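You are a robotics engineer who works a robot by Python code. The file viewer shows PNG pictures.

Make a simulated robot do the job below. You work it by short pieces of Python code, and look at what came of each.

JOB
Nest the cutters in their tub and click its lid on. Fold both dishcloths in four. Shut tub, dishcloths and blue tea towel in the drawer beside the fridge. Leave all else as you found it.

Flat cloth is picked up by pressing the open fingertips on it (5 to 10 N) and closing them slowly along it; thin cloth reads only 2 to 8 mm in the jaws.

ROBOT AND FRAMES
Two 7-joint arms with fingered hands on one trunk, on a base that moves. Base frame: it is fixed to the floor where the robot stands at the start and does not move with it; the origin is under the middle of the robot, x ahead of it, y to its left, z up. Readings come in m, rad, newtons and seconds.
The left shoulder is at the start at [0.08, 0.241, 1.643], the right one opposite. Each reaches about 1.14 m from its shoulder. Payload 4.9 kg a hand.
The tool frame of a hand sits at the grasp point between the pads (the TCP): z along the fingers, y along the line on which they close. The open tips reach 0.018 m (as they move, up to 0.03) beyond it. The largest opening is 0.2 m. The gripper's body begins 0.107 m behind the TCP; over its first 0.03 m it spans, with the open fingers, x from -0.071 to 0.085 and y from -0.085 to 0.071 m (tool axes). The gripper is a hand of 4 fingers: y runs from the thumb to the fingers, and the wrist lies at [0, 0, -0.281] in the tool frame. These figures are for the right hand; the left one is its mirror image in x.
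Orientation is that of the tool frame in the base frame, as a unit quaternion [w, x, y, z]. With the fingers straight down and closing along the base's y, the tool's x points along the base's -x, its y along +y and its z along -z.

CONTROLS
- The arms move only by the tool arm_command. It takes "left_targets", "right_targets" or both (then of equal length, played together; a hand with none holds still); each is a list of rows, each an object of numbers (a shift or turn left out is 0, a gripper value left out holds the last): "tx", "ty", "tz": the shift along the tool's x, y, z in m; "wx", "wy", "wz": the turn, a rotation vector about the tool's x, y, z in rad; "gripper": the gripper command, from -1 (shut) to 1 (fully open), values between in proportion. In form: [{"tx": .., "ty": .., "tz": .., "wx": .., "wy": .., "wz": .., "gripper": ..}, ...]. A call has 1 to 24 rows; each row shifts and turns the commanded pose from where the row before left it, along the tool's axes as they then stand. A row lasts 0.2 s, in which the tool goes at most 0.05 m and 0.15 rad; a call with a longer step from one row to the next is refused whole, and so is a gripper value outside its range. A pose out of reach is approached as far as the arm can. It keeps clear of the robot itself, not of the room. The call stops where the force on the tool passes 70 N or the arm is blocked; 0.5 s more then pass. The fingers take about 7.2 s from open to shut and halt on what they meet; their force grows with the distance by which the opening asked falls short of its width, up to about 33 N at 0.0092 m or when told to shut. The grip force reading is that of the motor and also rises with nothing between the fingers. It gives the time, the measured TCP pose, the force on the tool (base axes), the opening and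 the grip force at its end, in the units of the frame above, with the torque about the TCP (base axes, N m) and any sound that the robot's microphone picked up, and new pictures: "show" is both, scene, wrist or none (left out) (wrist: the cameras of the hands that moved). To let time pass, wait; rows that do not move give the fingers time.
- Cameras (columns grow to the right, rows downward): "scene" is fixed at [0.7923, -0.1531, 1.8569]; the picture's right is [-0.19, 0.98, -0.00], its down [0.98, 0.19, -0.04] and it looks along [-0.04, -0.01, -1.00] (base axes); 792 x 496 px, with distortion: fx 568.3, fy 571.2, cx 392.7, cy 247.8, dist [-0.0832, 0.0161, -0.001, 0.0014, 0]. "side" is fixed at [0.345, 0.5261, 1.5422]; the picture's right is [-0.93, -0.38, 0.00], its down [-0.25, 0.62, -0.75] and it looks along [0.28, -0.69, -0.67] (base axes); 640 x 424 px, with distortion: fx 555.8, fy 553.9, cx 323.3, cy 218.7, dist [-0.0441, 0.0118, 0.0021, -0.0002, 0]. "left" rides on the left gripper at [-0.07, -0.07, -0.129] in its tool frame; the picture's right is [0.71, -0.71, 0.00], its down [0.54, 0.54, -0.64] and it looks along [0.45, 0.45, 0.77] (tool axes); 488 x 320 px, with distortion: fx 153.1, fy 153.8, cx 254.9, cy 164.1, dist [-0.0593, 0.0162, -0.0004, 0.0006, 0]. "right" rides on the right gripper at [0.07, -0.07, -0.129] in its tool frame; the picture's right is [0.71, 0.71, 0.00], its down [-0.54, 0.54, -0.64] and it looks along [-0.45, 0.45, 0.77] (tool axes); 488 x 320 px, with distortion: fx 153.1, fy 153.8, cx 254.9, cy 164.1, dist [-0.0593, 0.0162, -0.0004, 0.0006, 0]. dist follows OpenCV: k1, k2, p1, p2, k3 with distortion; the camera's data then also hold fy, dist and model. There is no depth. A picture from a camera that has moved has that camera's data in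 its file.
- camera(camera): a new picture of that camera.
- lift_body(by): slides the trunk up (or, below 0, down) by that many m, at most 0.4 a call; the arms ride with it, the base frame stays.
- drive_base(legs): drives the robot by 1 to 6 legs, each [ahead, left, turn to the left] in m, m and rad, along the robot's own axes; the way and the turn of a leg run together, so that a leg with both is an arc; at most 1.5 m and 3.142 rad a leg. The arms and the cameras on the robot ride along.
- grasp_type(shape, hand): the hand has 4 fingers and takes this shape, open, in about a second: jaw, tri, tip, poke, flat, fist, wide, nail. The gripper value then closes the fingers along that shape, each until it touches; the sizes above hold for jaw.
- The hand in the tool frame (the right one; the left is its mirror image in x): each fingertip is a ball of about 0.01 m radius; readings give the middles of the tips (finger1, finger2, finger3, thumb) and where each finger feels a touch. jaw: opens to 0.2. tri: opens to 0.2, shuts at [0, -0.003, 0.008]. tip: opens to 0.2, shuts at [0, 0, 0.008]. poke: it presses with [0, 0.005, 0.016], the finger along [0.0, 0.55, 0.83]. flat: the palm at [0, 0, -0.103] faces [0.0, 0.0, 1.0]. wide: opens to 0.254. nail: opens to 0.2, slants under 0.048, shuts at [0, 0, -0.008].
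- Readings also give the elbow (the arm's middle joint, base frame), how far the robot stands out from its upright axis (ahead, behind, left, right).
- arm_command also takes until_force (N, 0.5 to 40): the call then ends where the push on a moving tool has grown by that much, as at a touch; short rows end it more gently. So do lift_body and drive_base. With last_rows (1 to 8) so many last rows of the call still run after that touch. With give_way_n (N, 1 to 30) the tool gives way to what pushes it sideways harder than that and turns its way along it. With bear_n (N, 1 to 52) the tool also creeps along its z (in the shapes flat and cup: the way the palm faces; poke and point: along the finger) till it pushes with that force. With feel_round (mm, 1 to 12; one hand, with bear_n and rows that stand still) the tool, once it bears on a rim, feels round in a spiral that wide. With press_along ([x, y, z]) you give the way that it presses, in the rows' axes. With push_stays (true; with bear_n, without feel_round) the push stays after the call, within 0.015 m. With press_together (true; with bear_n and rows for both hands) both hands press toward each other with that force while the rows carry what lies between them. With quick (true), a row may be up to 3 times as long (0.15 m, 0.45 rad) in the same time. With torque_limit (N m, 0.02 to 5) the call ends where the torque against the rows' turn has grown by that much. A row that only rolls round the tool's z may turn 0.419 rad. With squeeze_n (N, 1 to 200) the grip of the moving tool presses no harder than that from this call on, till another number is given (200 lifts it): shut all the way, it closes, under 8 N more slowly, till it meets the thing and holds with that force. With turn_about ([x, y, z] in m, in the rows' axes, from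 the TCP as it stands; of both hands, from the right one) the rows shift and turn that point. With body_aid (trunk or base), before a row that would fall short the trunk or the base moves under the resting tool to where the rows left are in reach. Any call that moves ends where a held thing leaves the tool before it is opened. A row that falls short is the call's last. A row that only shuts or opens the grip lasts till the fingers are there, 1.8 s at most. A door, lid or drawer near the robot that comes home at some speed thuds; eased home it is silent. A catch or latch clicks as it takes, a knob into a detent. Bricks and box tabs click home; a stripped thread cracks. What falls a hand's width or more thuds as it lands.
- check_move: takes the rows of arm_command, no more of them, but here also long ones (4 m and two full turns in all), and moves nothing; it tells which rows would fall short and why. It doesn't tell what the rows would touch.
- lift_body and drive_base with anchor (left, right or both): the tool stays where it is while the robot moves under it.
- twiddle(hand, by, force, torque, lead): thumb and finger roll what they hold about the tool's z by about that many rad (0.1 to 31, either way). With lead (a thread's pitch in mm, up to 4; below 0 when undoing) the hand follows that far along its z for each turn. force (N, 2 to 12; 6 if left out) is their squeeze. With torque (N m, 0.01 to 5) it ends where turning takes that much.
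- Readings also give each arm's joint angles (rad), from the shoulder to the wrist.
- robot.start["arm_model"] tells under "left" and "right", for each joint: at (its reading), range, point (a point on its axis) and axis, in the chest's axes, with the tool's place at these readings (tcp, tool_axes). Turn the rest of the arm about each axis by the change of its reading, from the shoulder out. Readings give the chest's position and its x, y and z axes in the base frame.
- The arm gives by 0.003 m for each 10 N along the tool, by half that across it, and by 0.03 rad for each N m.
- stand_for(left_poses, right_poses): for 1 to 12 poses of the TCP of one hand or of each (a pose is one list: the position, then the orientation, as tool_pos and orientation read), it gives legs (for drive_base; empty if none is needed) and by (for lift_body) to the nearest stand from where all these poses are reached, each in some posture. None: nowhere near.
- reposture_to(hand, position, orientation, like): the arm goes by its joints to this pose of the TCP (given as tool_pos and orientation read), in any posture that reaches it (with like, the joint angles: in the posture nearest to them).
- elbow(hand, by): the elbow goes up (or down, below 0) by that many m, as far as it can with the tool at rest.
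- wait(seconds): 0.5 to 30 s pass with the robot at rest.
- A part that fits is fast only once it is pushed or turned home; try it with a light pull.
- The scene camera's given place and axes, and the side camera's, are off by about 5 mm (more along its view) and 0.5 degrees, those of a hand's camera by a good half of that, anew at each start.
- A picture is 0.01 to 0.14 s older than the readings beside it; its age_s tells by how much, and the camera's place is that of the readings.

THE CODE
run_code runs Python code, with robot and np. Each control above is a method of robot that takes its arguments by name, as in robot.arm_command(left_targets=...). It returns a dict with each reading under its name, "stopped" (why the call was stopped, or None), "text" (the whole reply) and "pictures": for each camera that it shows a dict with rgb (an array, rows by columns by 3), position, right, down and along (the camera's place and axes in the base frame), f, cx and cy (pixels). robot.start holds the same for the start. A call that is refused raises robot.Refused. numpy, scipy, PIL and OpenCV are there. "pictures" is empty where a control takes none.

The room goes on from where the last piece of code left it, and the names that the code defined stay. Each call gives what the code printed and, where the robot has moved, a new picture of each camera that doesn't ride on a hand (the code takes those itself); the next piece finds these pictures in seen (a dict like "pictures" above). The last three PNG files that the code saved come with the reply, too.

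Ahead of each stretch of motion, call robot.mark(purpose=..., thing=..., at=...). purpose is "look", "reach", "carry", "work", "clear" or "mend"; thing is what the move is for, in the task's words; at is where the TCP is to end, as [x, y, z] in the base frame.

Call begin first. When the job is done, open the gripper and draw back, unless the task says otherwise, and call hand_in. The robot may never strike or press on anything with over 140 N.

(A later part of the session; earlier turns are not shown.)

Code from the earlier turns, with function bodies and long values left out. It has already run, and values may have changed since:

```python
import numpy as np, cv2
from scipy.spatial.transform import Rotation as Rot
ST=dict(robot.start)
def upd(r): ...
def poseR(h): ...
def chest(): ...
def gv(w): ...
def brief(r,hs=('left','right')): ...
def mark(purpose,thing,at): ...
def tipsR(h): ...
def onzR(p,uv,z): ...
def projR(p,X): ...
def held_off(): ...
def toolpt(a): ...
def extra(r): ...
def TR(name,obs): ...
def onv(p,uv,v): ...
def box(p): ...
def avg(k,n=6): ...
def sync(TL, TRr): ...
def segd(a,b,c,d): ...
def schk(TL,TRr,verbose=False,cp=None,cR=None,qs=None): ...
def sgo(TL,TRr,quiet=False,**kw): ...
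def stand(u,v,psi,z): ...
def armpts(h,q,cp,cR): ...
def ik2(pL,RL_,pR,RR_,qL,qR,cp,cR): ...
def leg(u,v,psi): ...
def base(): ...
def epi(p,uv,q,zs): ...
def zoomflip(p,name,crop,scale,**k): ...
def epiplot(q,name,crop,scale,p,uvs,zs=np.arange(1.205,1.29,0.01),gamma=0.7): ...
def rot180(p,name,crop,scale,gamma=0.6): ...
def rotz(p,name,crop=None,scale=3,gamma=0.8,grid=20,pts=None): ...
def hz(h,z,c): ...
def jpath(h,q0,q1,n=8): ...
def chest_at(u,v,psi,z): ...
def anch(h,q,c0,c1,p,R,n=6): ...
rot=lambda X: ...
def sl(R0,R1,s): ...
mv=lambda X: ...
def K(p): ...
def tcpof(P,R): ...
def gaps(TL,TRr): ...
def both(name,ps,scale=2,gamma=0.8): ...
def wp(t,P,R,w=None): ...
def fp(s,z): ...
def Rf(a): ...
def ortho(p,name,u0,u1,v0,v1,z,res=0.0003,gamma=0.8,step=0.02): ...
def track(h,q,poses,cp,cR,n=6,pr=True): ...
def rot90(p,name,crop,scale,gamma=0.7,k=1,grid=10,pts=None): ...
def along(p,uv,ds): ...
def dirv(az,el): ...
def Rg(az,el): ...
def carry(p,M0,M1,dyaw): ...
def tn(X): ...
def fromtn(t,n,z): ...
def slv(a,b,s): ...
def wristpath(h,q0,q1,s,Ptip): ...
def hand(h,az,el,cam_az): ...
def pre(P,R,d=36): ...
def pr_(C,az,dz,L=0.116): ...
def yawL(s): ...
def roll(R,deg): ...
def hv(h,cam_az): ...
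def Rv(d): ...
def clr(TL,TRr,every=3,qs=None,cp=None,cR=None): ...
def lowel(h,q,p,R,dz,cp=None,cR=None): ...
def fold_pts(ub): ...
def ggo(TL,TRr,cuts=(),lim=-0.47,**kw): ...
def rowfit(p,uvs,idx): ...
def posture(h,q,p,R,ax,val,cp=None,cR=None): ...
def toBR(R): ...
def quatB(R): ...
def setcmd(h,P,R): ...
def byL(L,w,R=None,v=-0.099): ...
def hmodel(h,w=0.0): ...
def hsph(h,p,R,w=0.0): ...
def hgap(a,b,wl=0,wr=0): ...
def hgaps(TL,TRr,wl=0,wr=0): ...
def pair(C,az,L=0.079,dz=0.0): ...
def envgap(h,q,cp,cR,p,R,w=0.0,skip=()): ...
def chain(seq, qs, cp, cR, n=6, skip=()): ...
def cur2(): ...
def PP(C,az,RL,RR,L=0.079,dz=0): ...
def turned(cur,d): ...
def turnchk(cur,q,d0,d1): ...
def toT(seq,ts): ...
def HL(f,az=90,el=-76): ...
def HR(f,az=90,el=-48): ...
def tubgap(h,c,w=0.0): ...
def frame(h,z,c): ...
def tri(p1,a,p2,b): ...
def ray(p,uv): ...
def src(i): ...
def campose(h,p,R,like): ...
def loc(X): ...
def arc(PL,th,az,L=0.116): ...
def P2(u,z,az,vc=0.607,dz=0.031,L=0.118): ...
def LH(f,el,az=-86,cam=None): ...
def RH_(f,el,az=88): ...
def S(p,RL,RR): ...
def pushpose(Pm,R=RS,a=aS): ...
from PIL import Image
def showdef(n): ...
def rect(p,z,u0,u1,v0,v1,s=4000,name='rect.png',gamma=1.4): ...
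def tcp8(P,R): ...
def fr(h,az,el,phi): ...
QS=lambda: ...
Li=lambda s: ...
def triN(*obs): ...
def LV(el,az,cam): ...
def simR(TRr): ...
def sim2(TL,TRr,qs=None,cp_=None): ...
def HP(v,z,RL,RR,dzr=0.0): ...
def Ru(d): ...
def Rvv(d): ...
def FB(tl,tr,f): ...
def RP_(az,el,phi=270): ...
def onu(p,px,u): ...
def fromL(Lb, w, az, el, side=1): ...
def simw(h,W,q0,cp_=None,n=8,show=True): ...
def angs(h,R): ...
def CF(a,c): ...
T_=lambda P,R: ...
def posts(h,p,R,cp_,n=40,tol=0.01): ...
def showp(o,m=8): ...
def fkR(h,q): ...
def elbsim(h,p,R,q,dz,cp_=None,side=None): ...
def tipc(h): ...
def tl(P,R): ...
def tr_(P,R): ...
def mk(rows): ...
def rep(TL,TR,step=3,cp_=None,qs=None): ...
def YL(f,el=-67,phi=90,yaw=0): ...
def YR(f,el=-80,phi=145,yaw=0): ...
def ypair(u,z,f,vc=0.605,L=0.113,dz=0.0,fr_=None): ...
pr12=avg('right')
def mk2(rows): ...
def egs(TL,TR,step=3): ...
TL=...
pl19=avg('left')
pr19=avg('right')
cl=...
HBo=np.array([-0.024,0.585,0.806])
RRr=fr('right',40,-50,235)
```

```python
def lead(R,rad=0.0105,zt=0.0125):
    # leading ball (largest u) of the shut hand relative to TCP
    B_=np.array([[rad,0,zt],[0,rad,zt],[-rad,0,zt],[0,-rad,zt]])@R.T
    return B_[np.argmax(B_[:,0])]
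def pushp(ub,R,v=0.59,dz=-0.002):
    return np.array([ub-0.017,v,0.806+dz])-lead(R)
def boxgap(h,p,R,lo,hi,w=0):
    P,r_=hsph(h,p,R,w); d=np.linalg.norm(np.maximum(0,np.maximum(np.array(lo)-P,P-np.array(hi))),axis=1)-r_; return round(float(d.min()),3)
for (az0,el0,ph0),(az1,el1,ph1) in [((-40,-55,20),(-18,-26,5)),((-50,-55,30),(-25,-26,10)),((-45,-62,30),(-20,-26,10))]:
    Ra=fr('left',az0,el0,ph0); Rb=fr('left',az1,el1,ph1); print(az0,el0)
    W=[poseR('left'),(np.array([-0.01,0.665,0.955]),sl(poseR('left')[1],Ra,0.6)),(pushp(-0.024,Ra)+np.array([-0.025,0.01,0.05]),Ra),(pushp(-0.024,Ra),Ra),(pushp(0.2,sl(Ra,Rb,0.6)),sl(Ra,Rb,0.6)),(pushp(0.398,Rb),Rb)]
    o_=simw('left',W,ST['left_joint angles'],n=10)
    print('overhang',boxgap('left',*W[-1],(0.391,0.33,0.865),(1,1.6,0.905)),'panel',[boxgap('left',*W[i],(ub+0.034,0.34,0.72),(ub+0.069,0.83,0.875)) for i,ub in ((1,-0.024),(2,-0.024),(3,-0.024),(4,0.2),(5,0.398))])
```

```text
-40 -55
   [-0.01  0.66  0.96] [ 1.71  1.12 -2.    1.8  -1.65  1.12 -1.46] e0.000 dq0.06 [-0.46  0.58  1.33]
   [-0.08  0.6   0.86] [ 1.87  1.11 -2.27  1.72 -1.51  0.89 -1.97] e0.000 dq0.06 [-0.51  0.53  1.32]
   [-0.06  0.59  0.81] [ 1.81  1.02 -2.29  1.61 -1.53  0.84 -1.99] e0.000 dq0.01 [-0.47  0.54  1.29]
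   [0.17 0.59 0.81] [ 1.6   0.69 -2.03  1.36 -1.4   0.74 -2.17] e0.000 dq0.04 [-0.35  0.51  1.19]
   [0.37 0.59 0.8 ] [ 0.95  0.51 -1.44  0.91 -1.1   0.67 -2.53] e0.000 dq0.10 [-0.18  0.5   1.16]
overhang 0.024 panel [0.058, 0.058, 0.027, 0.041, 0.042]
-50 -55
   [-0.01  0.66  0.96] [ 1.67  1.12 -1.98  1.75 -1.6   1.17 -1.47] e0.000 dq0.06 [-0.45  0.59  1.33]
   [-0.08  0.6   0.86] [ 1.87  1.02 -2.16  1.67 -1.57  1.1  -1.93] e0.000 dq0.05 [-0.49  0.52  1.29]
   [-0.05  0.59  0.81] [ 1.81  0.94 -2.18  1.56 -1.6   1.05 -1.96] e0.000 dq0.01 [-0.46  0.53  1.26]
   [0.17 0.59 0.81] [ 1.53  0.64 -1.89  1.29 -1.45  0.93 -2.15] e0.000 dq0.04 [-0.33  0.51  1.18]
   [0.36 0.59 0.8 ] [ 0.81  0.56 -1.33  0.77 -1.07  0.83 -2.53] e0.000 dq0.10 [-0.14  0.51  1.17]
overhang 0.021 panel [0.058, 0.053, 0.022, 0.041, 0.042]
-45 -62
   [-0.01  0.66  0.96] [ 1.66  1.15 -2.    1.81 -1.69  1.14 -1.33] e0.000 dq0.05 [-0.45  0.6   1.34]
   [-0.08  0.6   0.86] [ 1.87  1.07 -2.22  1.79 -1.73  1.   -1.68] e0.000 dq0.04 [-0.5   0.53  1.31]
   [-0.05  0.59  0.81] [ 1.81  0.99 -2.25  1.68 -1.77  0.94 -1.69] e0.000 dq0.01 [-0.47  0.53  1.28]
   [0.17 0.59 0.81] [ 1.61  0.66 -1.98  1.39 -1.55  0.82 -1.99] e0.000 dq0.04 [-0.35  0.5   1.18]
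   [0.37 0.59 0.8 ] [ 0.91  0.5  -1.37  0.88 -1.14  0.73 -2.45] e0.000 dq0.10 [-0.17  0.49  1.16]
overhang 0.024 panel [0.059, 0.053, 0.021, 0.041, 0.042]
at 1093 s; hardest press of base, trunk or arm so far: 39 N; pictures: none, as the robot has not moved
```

```python
for (az0,el0,ph0),(az1,el1,ph1) in [((60,-55,240),(35,-28,270)),((70,-58,230),(40,-28,265)),((50,-62,235),(30,-28,270))]:
    Ra=fr('right',az0,el0,ph0); Rb=fr('right',az1,el1,ph1); print(az0,el0)
    W=[poseR('right'),(np.array([0.0,0.535,0.945]),sl(poseR('right')[1],Ra,0.6)),(pushp(-0.024,Ra,0.575)+np.array([-0.02,-0.01,0.05]),Ra),(pushp(-0.024,Ra,0.575),Ra),(pushp(0.2,sl(Ra,Rb,0.6),0.575),sl(Ra,Rb,0.6)),(pushp(0.398,Rb,0.575),Rb)]
    o_=simw('right',W,ST['right_joint angles'],n=10)
    print('overhang',boxgap('right',*W[-1],(0.391,0.33,0.865),(1,1.6,0.905)),'fridge',boxgap('right',*W[-1],(0.40,-0.245,0),(1,0.295,0.85)),'panel',[boxgap('right',*W[i],(ub+0.034,0.34,0.72),(ub+0.069,0.83,0.875)) for i,ub in ((1,-0.024),(2,-0.024),(3,-0.024),(4,0.2),(5,0.398))])
    p,R=poseR('right'); rr=[]
    for pn,Rn in W[1:]:
        rr.append(dict(zip(('tx','ty','tz','wx','wy','wz'),[float(v) for v in (*(R.T@(pn-p)),*Rot.from_matrix(R.T@Rn).as_rotvec())]))); p,R=pn,Rn
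    print([l for l in robot.check_move(right_targets=rr)['text'].split('\n') if 'fingertips' not in l])
print('handle ends',[onzR(pr12,px,0.806).round(3) for px in [(405.5,28),(406,17),(412,0)]])
```

```text
60 -55
   [0.   0.54 0.94] [-1.01  0.24 -0.3   1.57 -0.45 -1.48 -0.64] e0.000 dq0.03 [0.04 0.03 1.12]
   [-0.07  0.56  0.86] [-1.06  0.31 -0.38  1.28 -0.42 -1.25 -0.75] e0.000 dq0.03 [0.03 0.05 1.13]
   [-0.05  0.57  0.81] [-1.05  0.34 -0.37  1.12 -0.42 -1.12 -0.71] e0.000 dq0.02 [0.03 0.06 1.14]
   [0.17 0.57 0.81] [-0.82  0.29 -0.35  1.05 -0.8  -0.99 -0.79] e0.000 dq0.04 [0.07 0.04 1.13]
   [0.36 0.57 0.8 ] [-0.59  0.39 -0.35  0.76 -1.16 -0.77 -0.64] e0.000 dq0.05 [0.12 0.08 1.15]
overhang 0.01 fridge 0.126 panel [0.045, 0.042, 0.015, 0.035, 0.041]
['every row is in reach']
70 -58
   [0.   0.54 0.94] [-0.99  0.23 -0.28  1.6  -0.38 -1.45 -0.67] e0.000 dq0.04 [0.05 0.02 1.12]
   [-0.07  0.56  0.86] [-1.02  0.28 -0.35  1.35 -0.3  -1.21 -0.83] e0.000 dq0.03 [0.04 0.04 1.13]
   [-0.05  0.57  0.81] [-1.01  0.31 -0.34  1.19 -0.31 -1.07 -0.82] e0.000 dq0.02 [0.04 0.05 1.13]
   [0.17 0.57 0.81] [-0.8   0.24 -0.3   1.13 -0.74 -0.91 -0.86] e0.000 dq0.05 [0.07 0.03 1.12]
   [0.36 0.57 0.8 ] [-0.58  0.33 -0.27  0.84 -1.19 -0.65 -0.65] e0.000 dq0.06 [0.12 0.05 1.14]
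overhang 0.008 fridge 0.116 panel [0.046, 0.036, 0.009, 0.03, 0.041]
['every row is in reach']
50 -62
   [0.   0.54 0.94] [-1.03  0.3  -0.27  1.52 -0.39 -1.57 -0.51] e0.000 dq0.02 [0.04 0.05 1.13]
   [-0.07  0.57  0.86] [-1.1   0.41 -0.32  1.18 -0.32 -1.38 -0.55] e0.000 dq0.04 [0.02 0.09 1.15]
   [-0.05  0.58  0.81] [-1.09  0.44 -0.32  1.01 -0.32 -1.24 -0.53] e0.000 dq0.02 [0.02 0.1  1.16]
   [0.17 0.57 0.81] [-0.84  0.38 -0.38  0.95 -0.73 -1.12 -0.66] e0.000 dq0.04 [0.07 0.08 1.15]
   [0.36 0.57 0.8 ] [-0.61  0.46 -0.44  0.66 -1.1  -0.87 -0.54] e0.000 dq0.05 [0.12 0.1  1.16]
overhang 0.013 fridge 0.137 panel [0.046, 0.046, 0.019, 0.039, 0.041]
['every row is in reach']
handle ends [array([-0.024,  0.687,  0.806]), array([-0.022,  0.667,  0.806]), array([-0.026,  0.644,  0.806])]
at 1093 s; hardest press of base, trunk or arm so far: 39 N; pictures: scene, side
```

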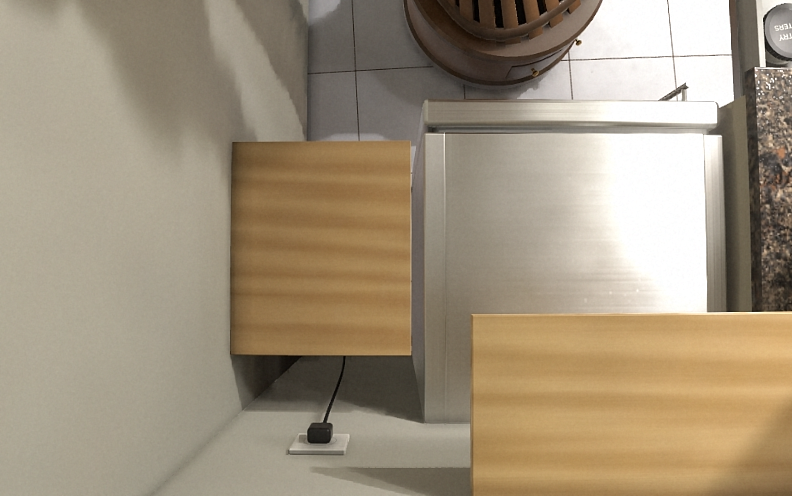

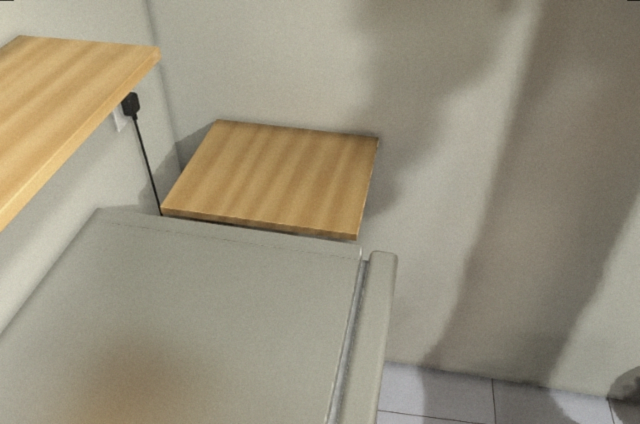

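```python
Ra=fr('right',48,-52,245); Rb=fr('right',30,-23,270); VP=0.565
RLp=YL(18,-72,90,5)
TRr=[(7,np.array([0.02,0.525,0.95]),sl(poseR('right')[1],Ra,0.6),0.0),(12,np.array([-0.075,0.545,0.90]),Ra,0.0),(17,pushp(-0.024,Ra,VP)+np.array([-0.015,0,0.0]),Ra,0.0)]
TL=[(9,np.array([0.115,0.745,1.04]),sl(poseR('left')[1],RLp,0.7),0.2),(17,np.array([0.11,0.77,1.08]),RLp,0.2)]
print(gv(0.0),gv(0.2))
schk(TL,TRr,verbose=6); o=sync(TL,TRr)
print([round(hgap(a,b,min(0.2,0.06+0.0056*(i+1)),0.02),3) for i,(a,b) in enumerate(zip(o['left'][1],o['right'][1]))])
print([min(boxgap('right',p,R,(0.01,0.34,0.72),(0.045,0.83,0.875),0.02),boxgap('right',p,R,(-0.031,0.48,0.799),(0.01,0.69,0.813),0.0)) for p,R in o['right'][1]])
for ub,s in ((-0.024,0),(0.1,0.3),(0.2,0.6),(0.3,0.85),(0.398,1)):
    R_=sl(Ra,Rb,s); p=pushp(ub,R_,VP); print(ub,round(hgap(o['left'][1][-1],(p,R_),0.2,0),3),boxgap('right',p,R_,(0.391,0.33,0.865),(1,1.6,0.905)),boxgap('right',p,R_,(ub+0.034,0.34,0.72),(ub+0.069,0.83,0.875)))
```

```text
-1.0 1.0
left 17 max step 0.017 0.021
right 17 max step 0.027 0.082
min hand gap 0.203
['every row is in reach']
6  [0.12 0.72 1.01] [ 1.3  1.2 -1.8  1.6 -1.6  1.2 -1. ] 0.00 el [-0.33  0.67  1.36] | [0.04 0.52 0.95] [-1.   0.2 -0.3  1.6 -0.5 -1.5 -0.6] 0.00 el [0.05 0.02 1.12] | 0.35
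12  [0.11 0.76 1.06] [ 1.4  1.2 -1.7  1.6 -1.6  1.3 -1.1] 0.00 el [-0.35  0.67  1.38] | [-0.08  0.55  0.9 ] [-1.1  0.3 -0.4  1.3 -0.5 -1.4 -0.6] 0.00 el [0.02 0.06 1.14] | 0.39
17  [0.11 0.77 1.08] [ 1.4  1.2 -1.7  1.6 -1.5  1.3 -1.2] 0.00 el [-0.35  0.67  1.39] | [-0.07  0.56  0.81] [-1.1  0.4 -0.4  1.  -0.5 -1.2 -0.5] 0.00 el [0.01 0.09 1.15] | 0.45
[0.065, 0.067, 0.074, 0.088, 0.1, 0.103, 0.11, 0.121, 0.135, 0.152, 0.169, 0.18, 0.189, 0.201, 0.209, 0.215, 0.216]
[0.049, 0.046, 0.044, 0.04, 0.039, 0.042, 0.043, 0.043, 0.047, 0.05, 0.054, 0.055, 0.047, 0.039, 0.022, 0.014, 0.01]
-0.024 0.19 0.405 0.024
0.1 0.164 0.291 0.034
0.2 0.178 0.2 0.041
0.3 0.22 0.108 0.041
0.398 0.247 0.018 0.041
at 1093 s; hardest press of base, trunk or arm so far: 39 N; pictures: scene, side
```

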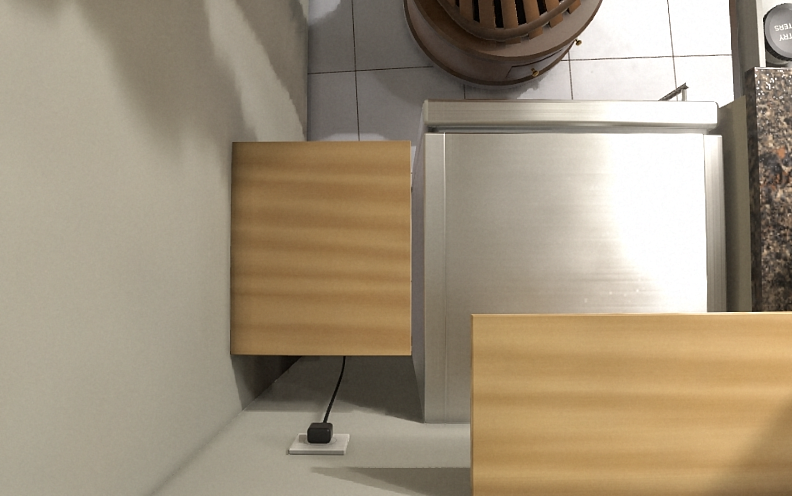

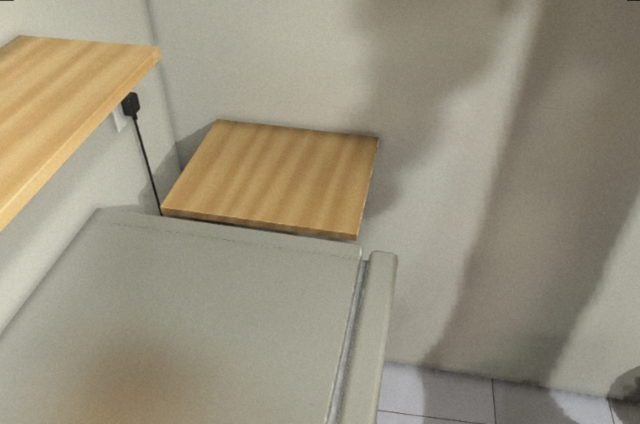

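```python
mark('reach','drawer beside the fridge',TRr[-1][1])
r=ggo(TL,TRr,lim=-0.49)
pl20=avg('left'); pr20=avg('right')
print(tipsR('right'))
bar=np.array([[-0.024,v,0.806] for v in (0.485,0.52,0.55,0.585,0.65,0.687)])
rot90(pr20,'r.png',(150,0,380,230),4.2,k=3,grid=20,pts=projR(pr20,bar))
rot90(pl20,'l.png',(170,0,420,220),4,k=0,grid=20,pts=projR(pl20,bar))
rect(pl20,0.80,0.0,0.42,0.36,0.82,s=2000,name='c.png',gamma=1.0)
```

```text
t=1096.8 stopped: None {}
  left pos [0.1097 0.7696 1.08  ] F [ 0.2 -0.   0.2] w 0.1995 gf 0.0 elb [-0.352  0.666  1.392] {}
  right pos [-0.0705  0.5644  0.8121] F [-0.5 -1.2 -2. ] w 0.0025 gf 3.3 elb [0.005 0.085 1.154] {}
[[-0.0688  0.5598  0.7989]
 [-0.0753  0.5739  0.8031]
 [-0.0627  0.5775  0.8122]
 [-0.0574  0.5625  0.8081]]
True
at 1097 s; hardest press of base, trunk or arm so far: 39 N; pictures: scene, side, r.png, l.png, c.png
```

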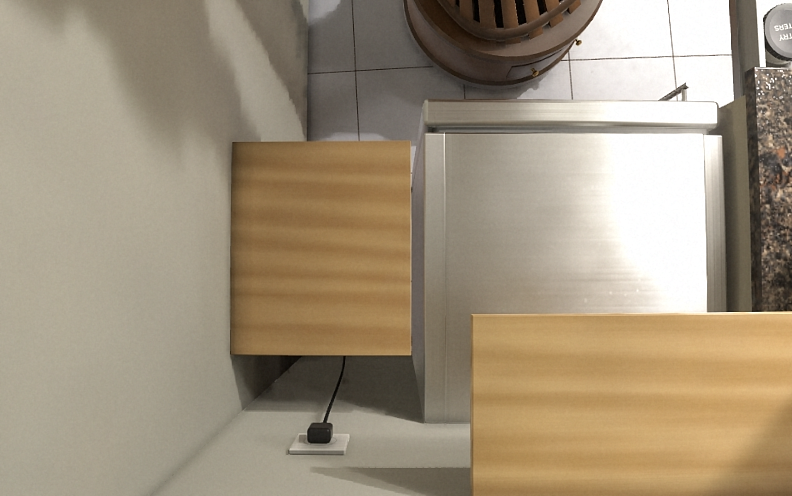

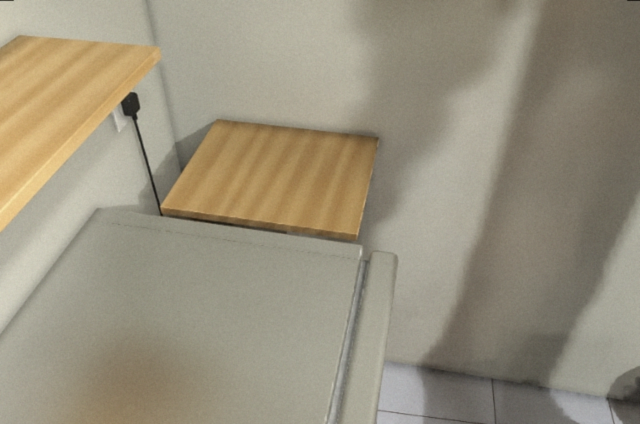

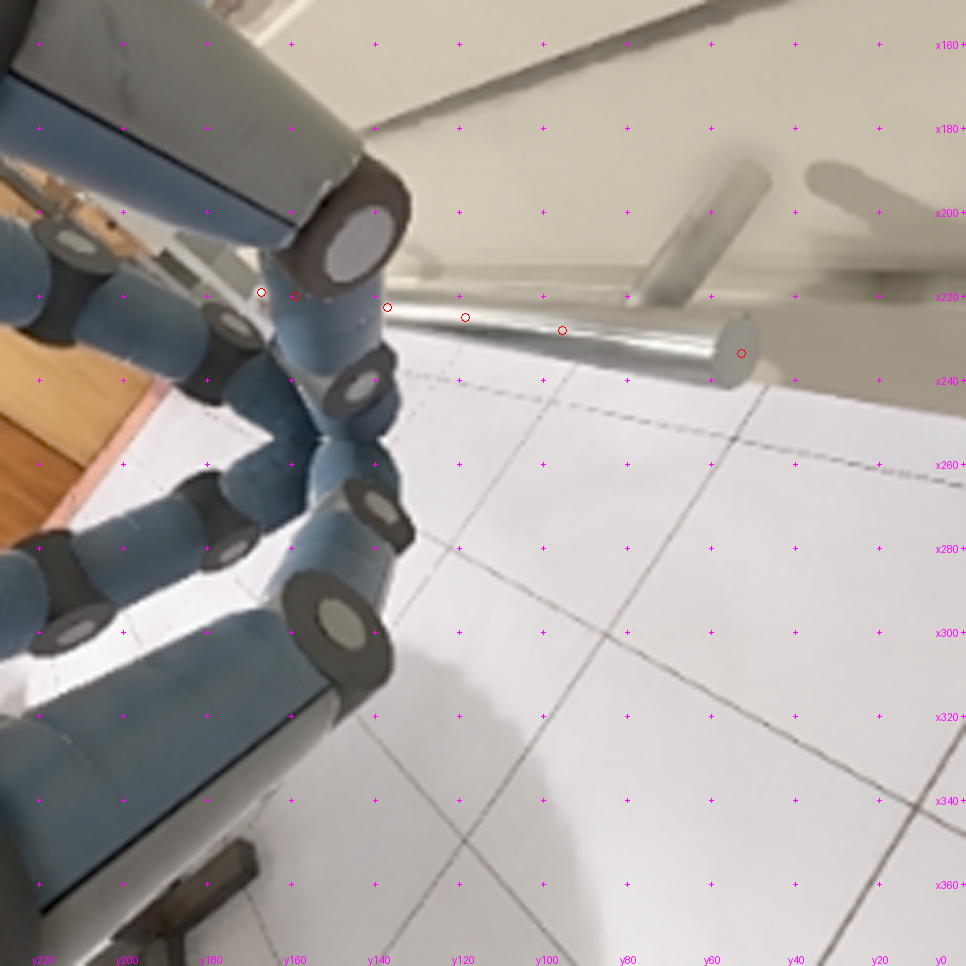

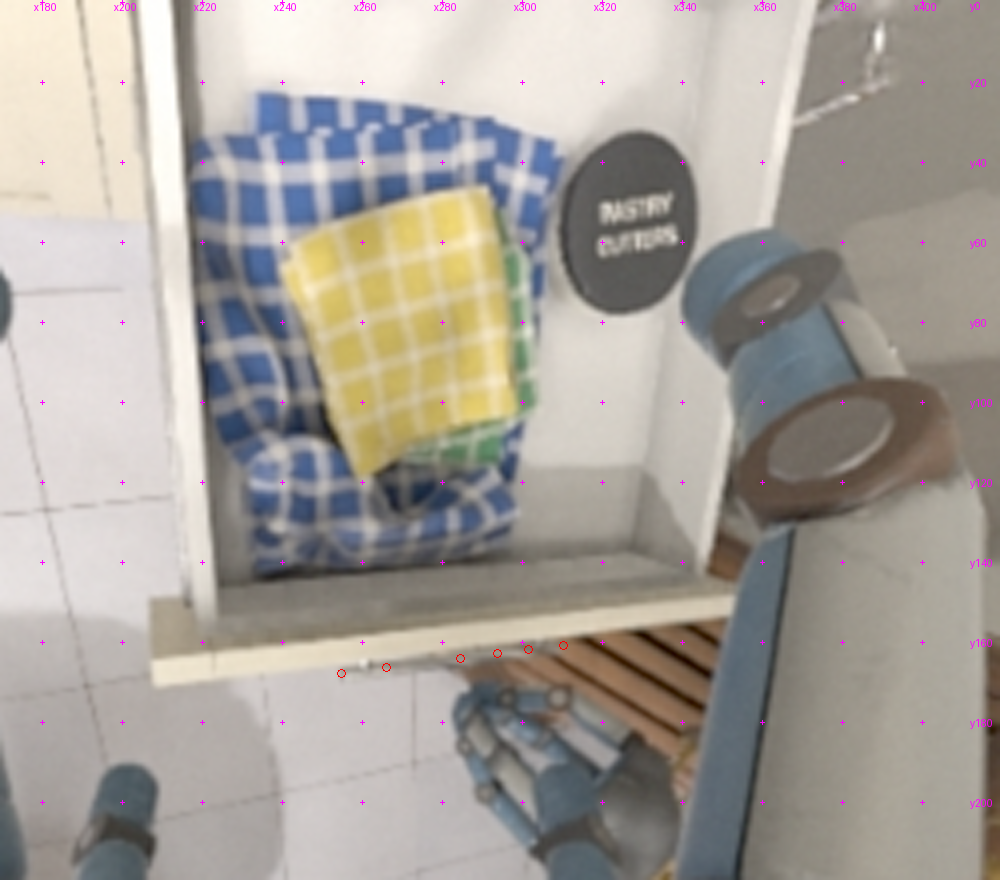

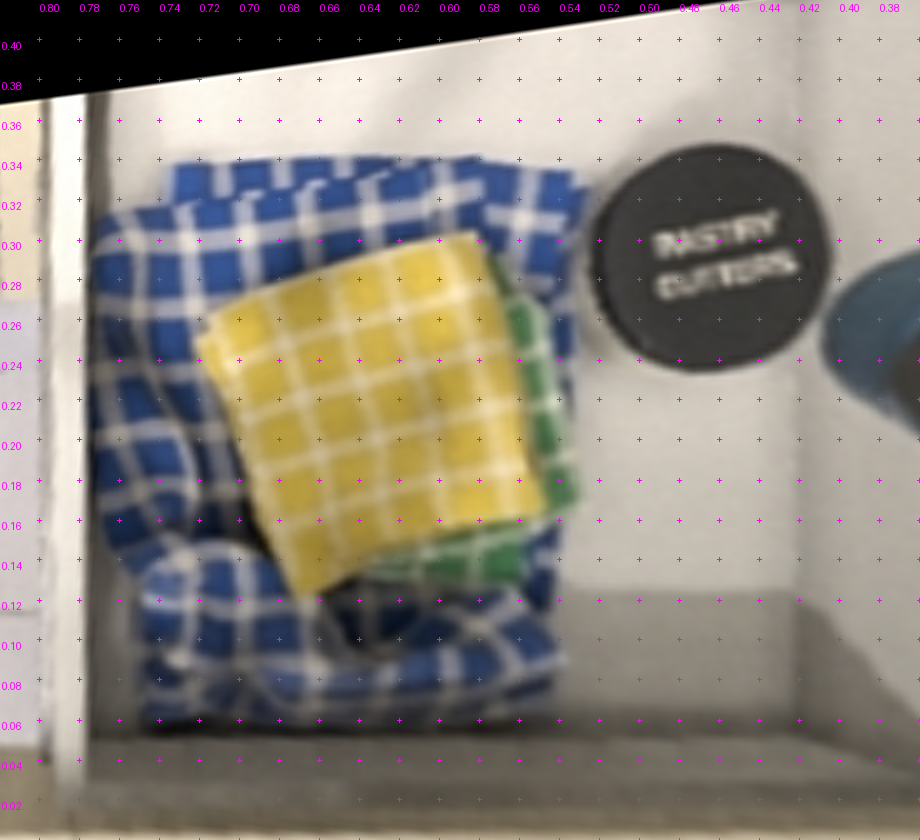

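```python
TRr=[(t,pushp(ub,sl(Ra,Rb,s),VP,dz),sl(Ra,Rb,s),None) for t,ub,s,dz in ((3,-0.023,0,-0.006),(6,0.015,0.07,-0.006),(13,0.17,0.5,-0.005),(20,0.32,0.92,-0.004),(24,0.366,1,-0.003))]
schk(None,TRr)
mark('work','drawer beside the fridge',pushp(0.398,Rb,VP))
r=ggo(None,TRr,lim=-0.49)
print([l for l in r['text'].split('\n') if 'sound' in l or 'touch' in l or 'heard' in l])
print(tipsR('right'))
pl21=avg('left'); pr21=avg('right')
bar=np.array([[0.366,v,0.806] for v in (0.485,0.52,0.55,0.585,0.65,0.687)])
rot90(pr21,'r.png',(130,0,360,230),4.2,k=3,grid=20,pts=projR(pr21,bar))
rot90(pl21,'l.png',(170,0,420,160),4,k=0,grid=20,pts=projR(pl21,bar))
```

```text
right 24 max step 0.024 0.043
['every row is in reach']
t=1102.1 stopped: None {}
  right pos [0.331  0.565  0.7989] F [-5.7 -0.3 -1.4] w 0.0211 gf 3.0 elb [0.109 0.098 1.159] {}
[]
[[0.3359 0.5598 0.7895]
 [0.3274 0.573  0.7908]
 [0.334  0.5754 0.8037]
 [0.3382 0.5604 0.8043]]
at 1110 s; hardest press of base, trunk or arm so far: 39 N; pictures: scene, side, r.png, l.png
```

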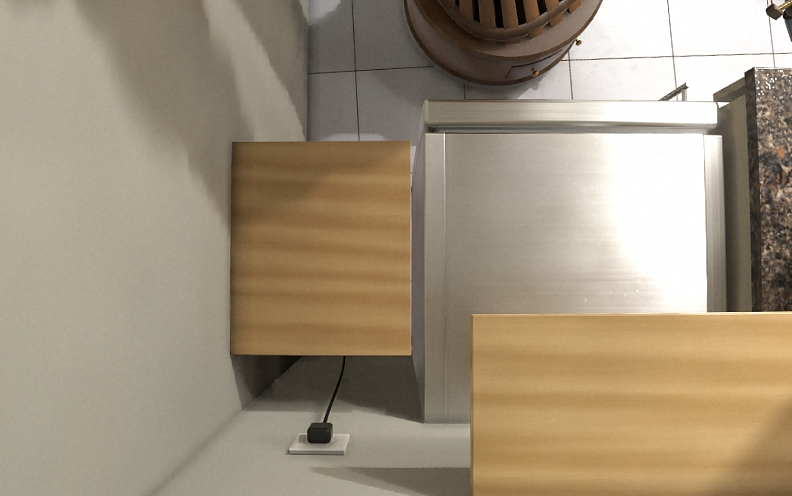

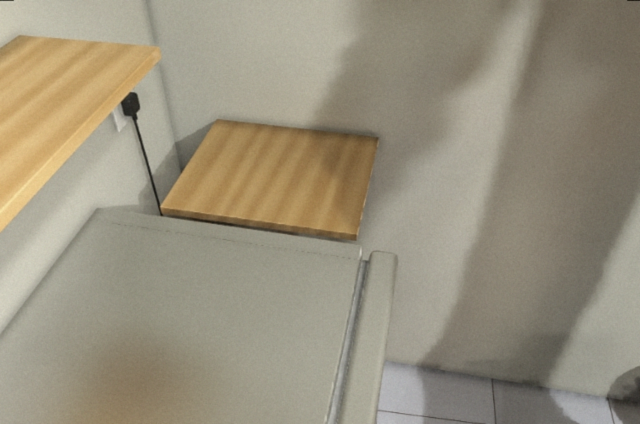

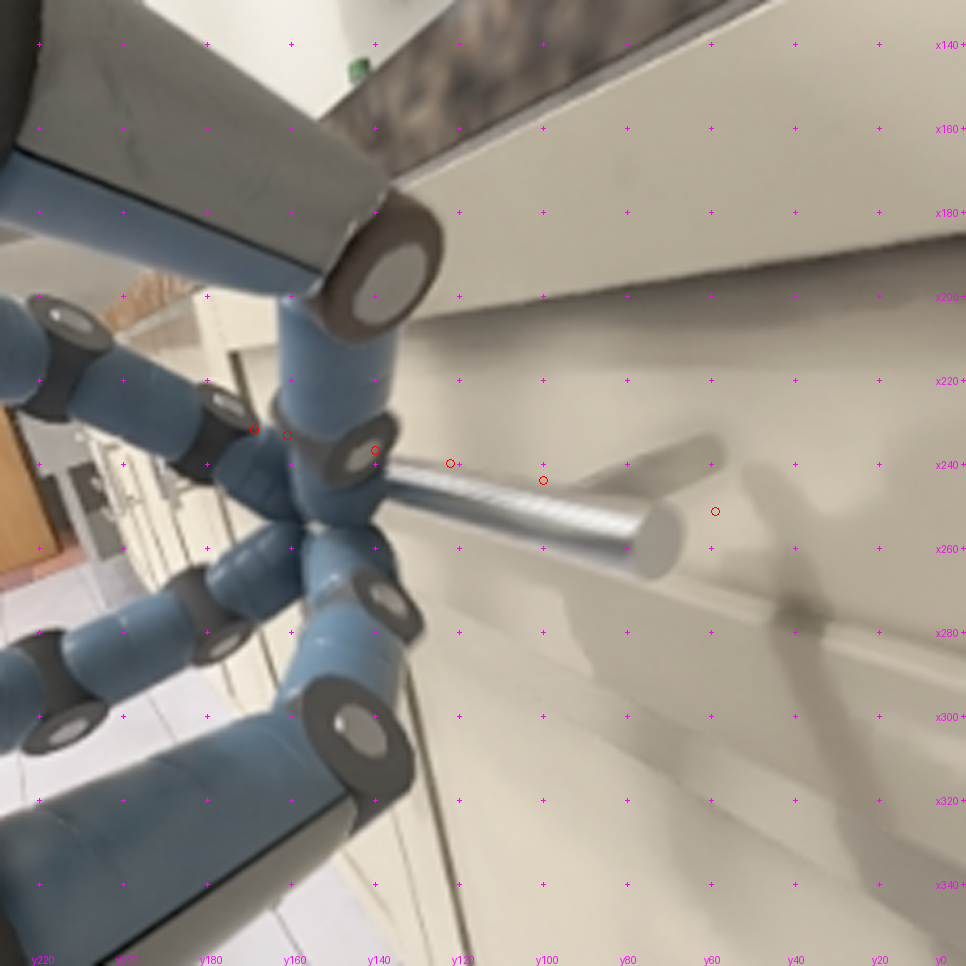

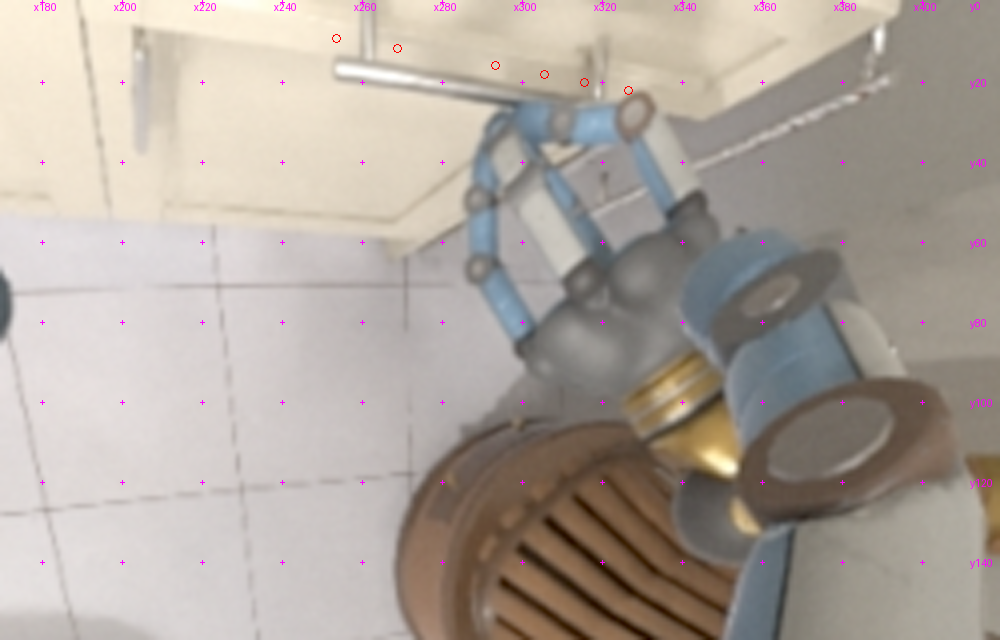

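```python
print('knuckle',triN((pr21,(190,135)),(pl21,(328,28))))
print('bar end',triN((pr21,(258.5,72.5)),(pr20,(233,53))) if False else onzR(pr21,(258.5,72.5),0.806).round(3), onzR(pl21,(254,17),0.806).round(3))
p,R=poseR('right'); P,r_=hsph('right',p,R,0); 
for x,rr in sorted(zip(P.round(3).tolist(),r_.round(3).tolist()),key=lambda a:-(a[0][0]+a[1]))[:10]: print(x,rr)
print(boxgap('right',p+np.array([0.046,0,0]),R,(0.391,0.33,0.865),(1,1.6,0.905)), ST['right_joint angles'])
```

```text
knuckle (array([0.3356, 0.5127, 0.8518]), [0.0026, 0.0026])
bar end [0.353 0.485 0.806] [0.351 0.686 0.806]
[0.346, 0.565, 0.801] 0.011
[0.341, 0.548, 0.819] 0.012
[0.341, 0.563, 0.788] 0.011
[0.339, 0.578, 0.801] 0.011
[0.335, 0.535, 0.834] 0.012
[0.334, 0.575, 0.788] 0.011
[0.329, 0.523, 0.847] 0.014
[0.328, 0.541, 0.784] 0.012
[0.322, 0.582, 0.82] 0.012
[0.316, 0.525, 0.783] 0.012
0.01 [-0.681, 0.445, -0.459, 0.616, -1.21, -0.956, -0.38]
at 1110 s; hardest press of base, trunk or arm so far: 39 N; pictures: none, as the robot has not moved
```

```python
p,R=poseR('right'); d=R.T@np.array([0.005,0,0])
rows=[dict(tx=float(d[0]),ty=float(d[1]),tz=float(d[2])) for _ in range(11)]
r=upd(robot.arm_command(right_targets=rows,until_force=8)); brief(r,['right'])
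print([l for l in r['text'].split('\n') if any(k in l for k in ('sound','touch','heard','stop','click','thud'))])
print(tipsR('right'))
pl22=avg('left',3); pr22=avg('right',3)
bar=np.array([[0.398,v,0.806] for v in (0.485,0.52,0.55,0.585,0.65,0.687)])
rot90(pr22,'r.png',(130,0,360,230),4.2,k=3,grid=20,pts=projR(pr22,bar))
rot90(pl22,'l.png',(170,0,420,160),4,k=0,grid=20,pts=projR(pl22,bar))
```

```text
t=1115.1 stopped: stopped in row 11 (right hand): the force on the tool changed by as much as was asked; the commanded pose now lies on the row's line, as far along as the tool got {'heard': 'click'}
  right pos [0.3787 0.5655 0.7999] F [-0.8 -2.1 -0.3] w 0.0224 gf 21.5 elb [0.128 0.104 1.165] {}
['heard: click', 'stops so far: 1', "stopped in row 11 (right hand): the force on the tool changed by as much as was asked; the commanded pose now lies on the row's line, as far along as the tool got"]
[[0.3835 0.5604 0.7938]
 [0.3751 0.571  0.7934]
 [0.3828 0.5733 0.8057]
 [0.3849 0.5608 0.8073]]
at 1120 s; hardest press of base, trunk or arm so far: 39 N; pictures: scene, side, r.png, l.png
```

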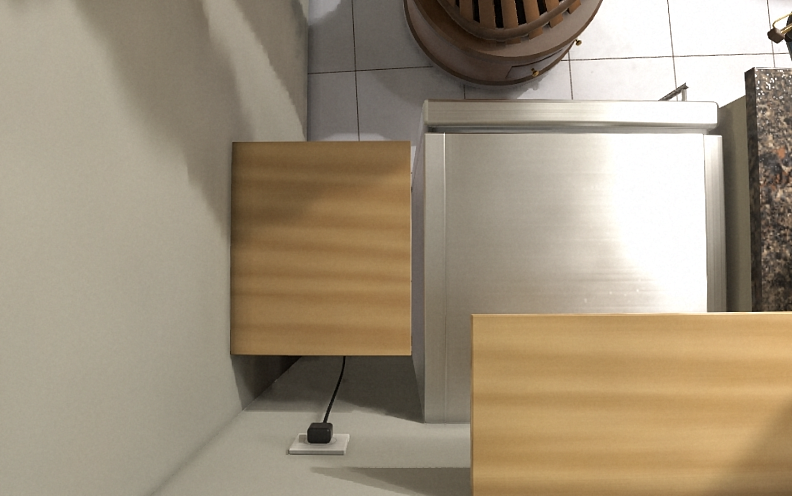

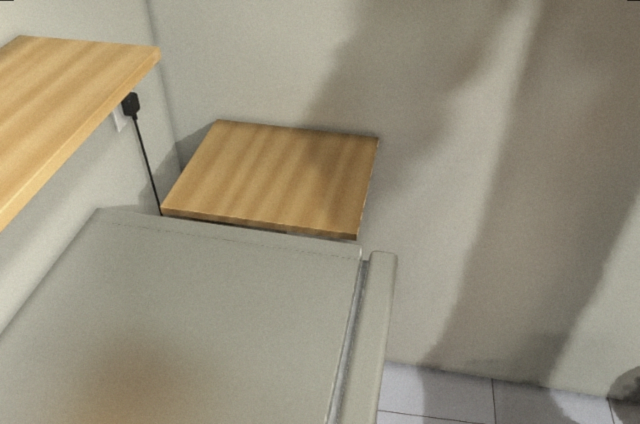

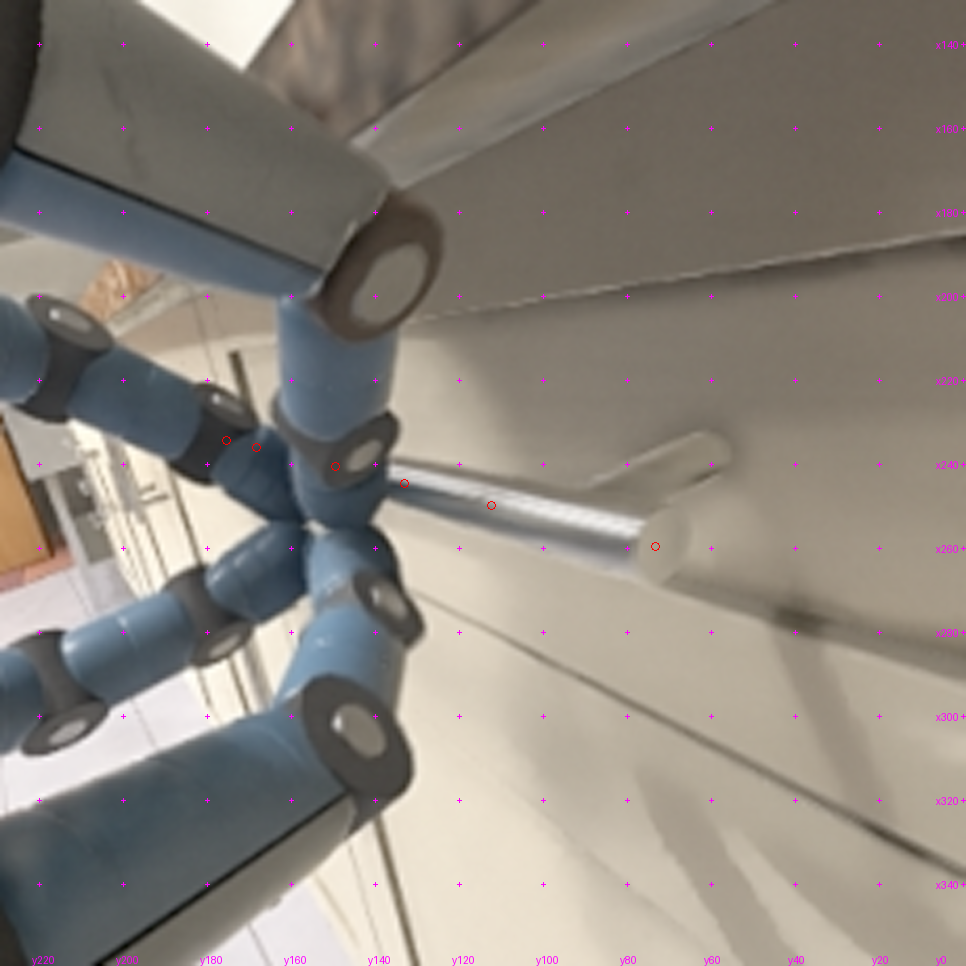

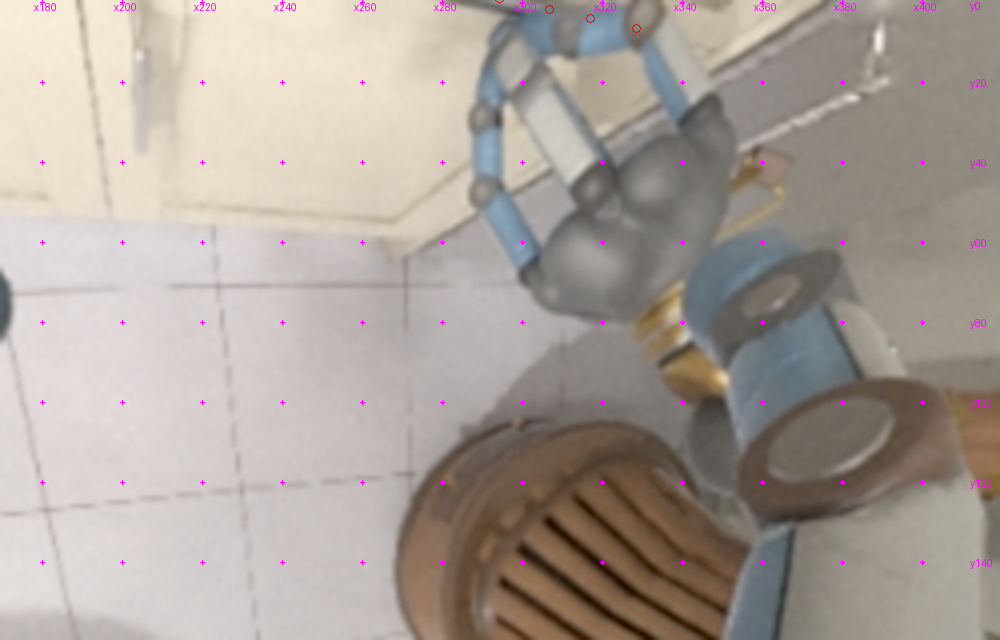

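```python
p,R=poseR('right'); Rz_=fr('right',32,-32,265)
TRr=[(4,p+np.array([-0.045,-0.018,0.012]),R,None),(16,np.array([0.20,0.44,0.93]),Rz_,0.2)]
schk(None,TRr,verbose=8); o=sync(None,TRr)
print([boxgap('right',p_,R_,(0.391,0.33,0.0),(1,1.6,0.905),min(0.2,0.02+0.0056*max(0,i-3))) for i,(p_,R_) in enumerate(o['right'][1])], round(hgap(poseR('left'),o['right'][1][-1],0.2,0.2),3), boxgap('right',*o['right'][1][-1],(0.391,0.33,0.0),(1,1.6,0.905),0.2))
mark('clear','drawer beside the fridge',TRr[-1][1])
r=ggo(None,TRr,lim=-0.49)
r=upd(robot.wait(seconds=3)); brief(r)
pr23=avg('right',4); pl23=avg('left',4)
bar=np.array([[0.398,v,0.806] for v in (0.485,0.585,0.687)])
rot90(pr23,'r.png',(60,0,400,240),3.4,k=3,grid=40,pts=projR(pr23,bar))
rot90(pl23,'l.png',(0,0,488,320),2.0,k=0,grid=40)
```

```text
right 16 max step 0.023 0.021
['every row is in reach']
8  [0.28 0.51 0.85] [-0.6  0.2 -0.4  1.2 -1.1 -1.1 -0.7] 0.00 el [ 0.08 -0.01  1.11] |
16  [0.2  0.44 0.93] [-0.6 -0.  -0.5  1.7 -1.  -1.2 -1. ] 0.00 el [ 0.05 -0.1   1.1 ] |
[-0.011, -0.003, 0.012, 0.026, 0.036, 0.048, 0.06, 0.073, 0.086, 0.098, 0.109, 0.12, 0.13, 0.137, 0.142, 0.143] 0.171 0.122
t=1125.7 stopped: None {}
  right pos [0.1985 0.4388 0.93  ] F [-1.1  0.5  0.1] w 0.2001 gf 0.1 elb [ 0.054 -0.102  1.099] {}
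t=1128.7 stopped: None {}
  left pos [0.1097 0.7696 1.0798] F [-0.2  0.5  0.4] w 0.1995 gf 0.1 elb [-0.352  0.666  1.391] {}
  right pos [0.1988 0.4391 0.9301] F [-1.3  0.5  0.1] w 0.2001 gf 0.1 elb [ 0.054 -0.102  1.099] {}
at 1129 s; hardest press of base, trunk or arm so far: 39 N; pictures: scene, side, r.png, l.png
```

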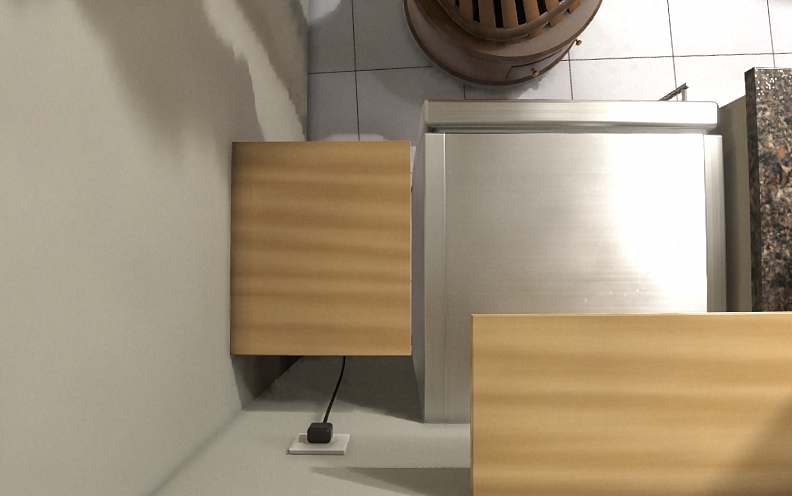

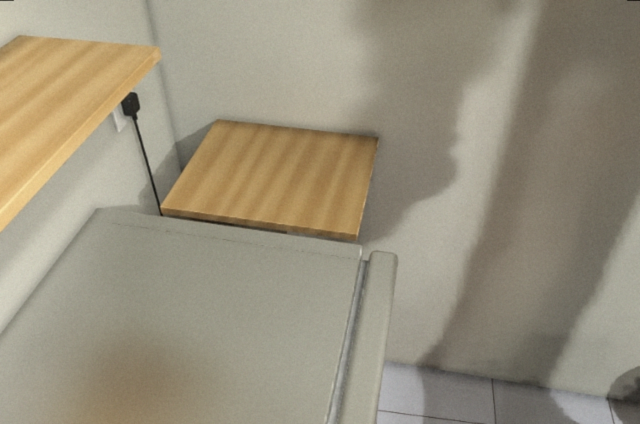

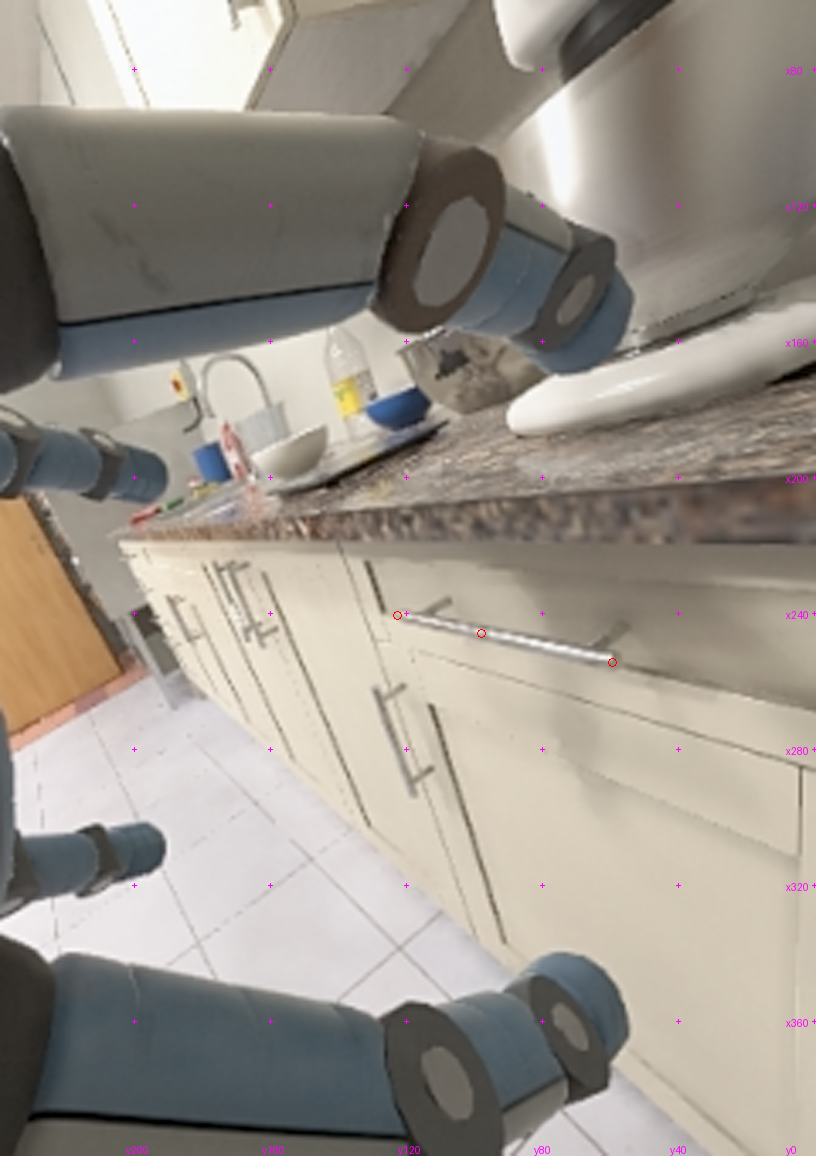

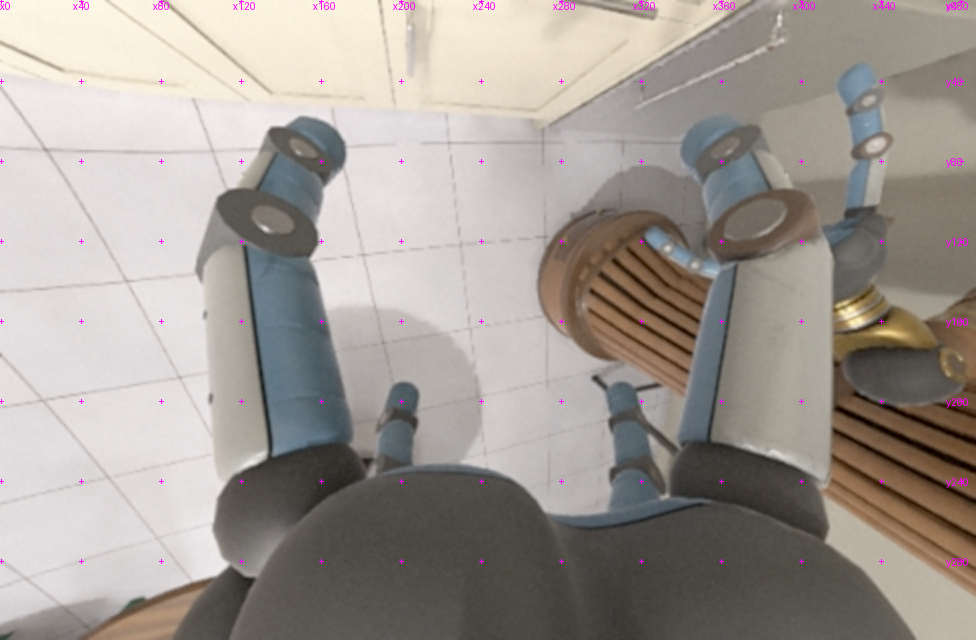

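```python
st=robot.start['pictures']
a=np.asarray(st['scene']['rgb']); b=np.asarray(avg('scene',2)['rgb'])
Image.fromarray(np.vstack([a,b]).astype(np.uint8)).save('cmp.png')
a=np.asarray(st['side']['rgb']); b=np.asarray(avg('side',2)['rgb'])
Image.fromarray(np.vstack([a,b]).astype(np.uint8)).save('cmp2.png')
```

```text
at 1129 s; hardest press of base, trunk or arm so far: 39 N; pictures: cmp.png, cmp2.png
```

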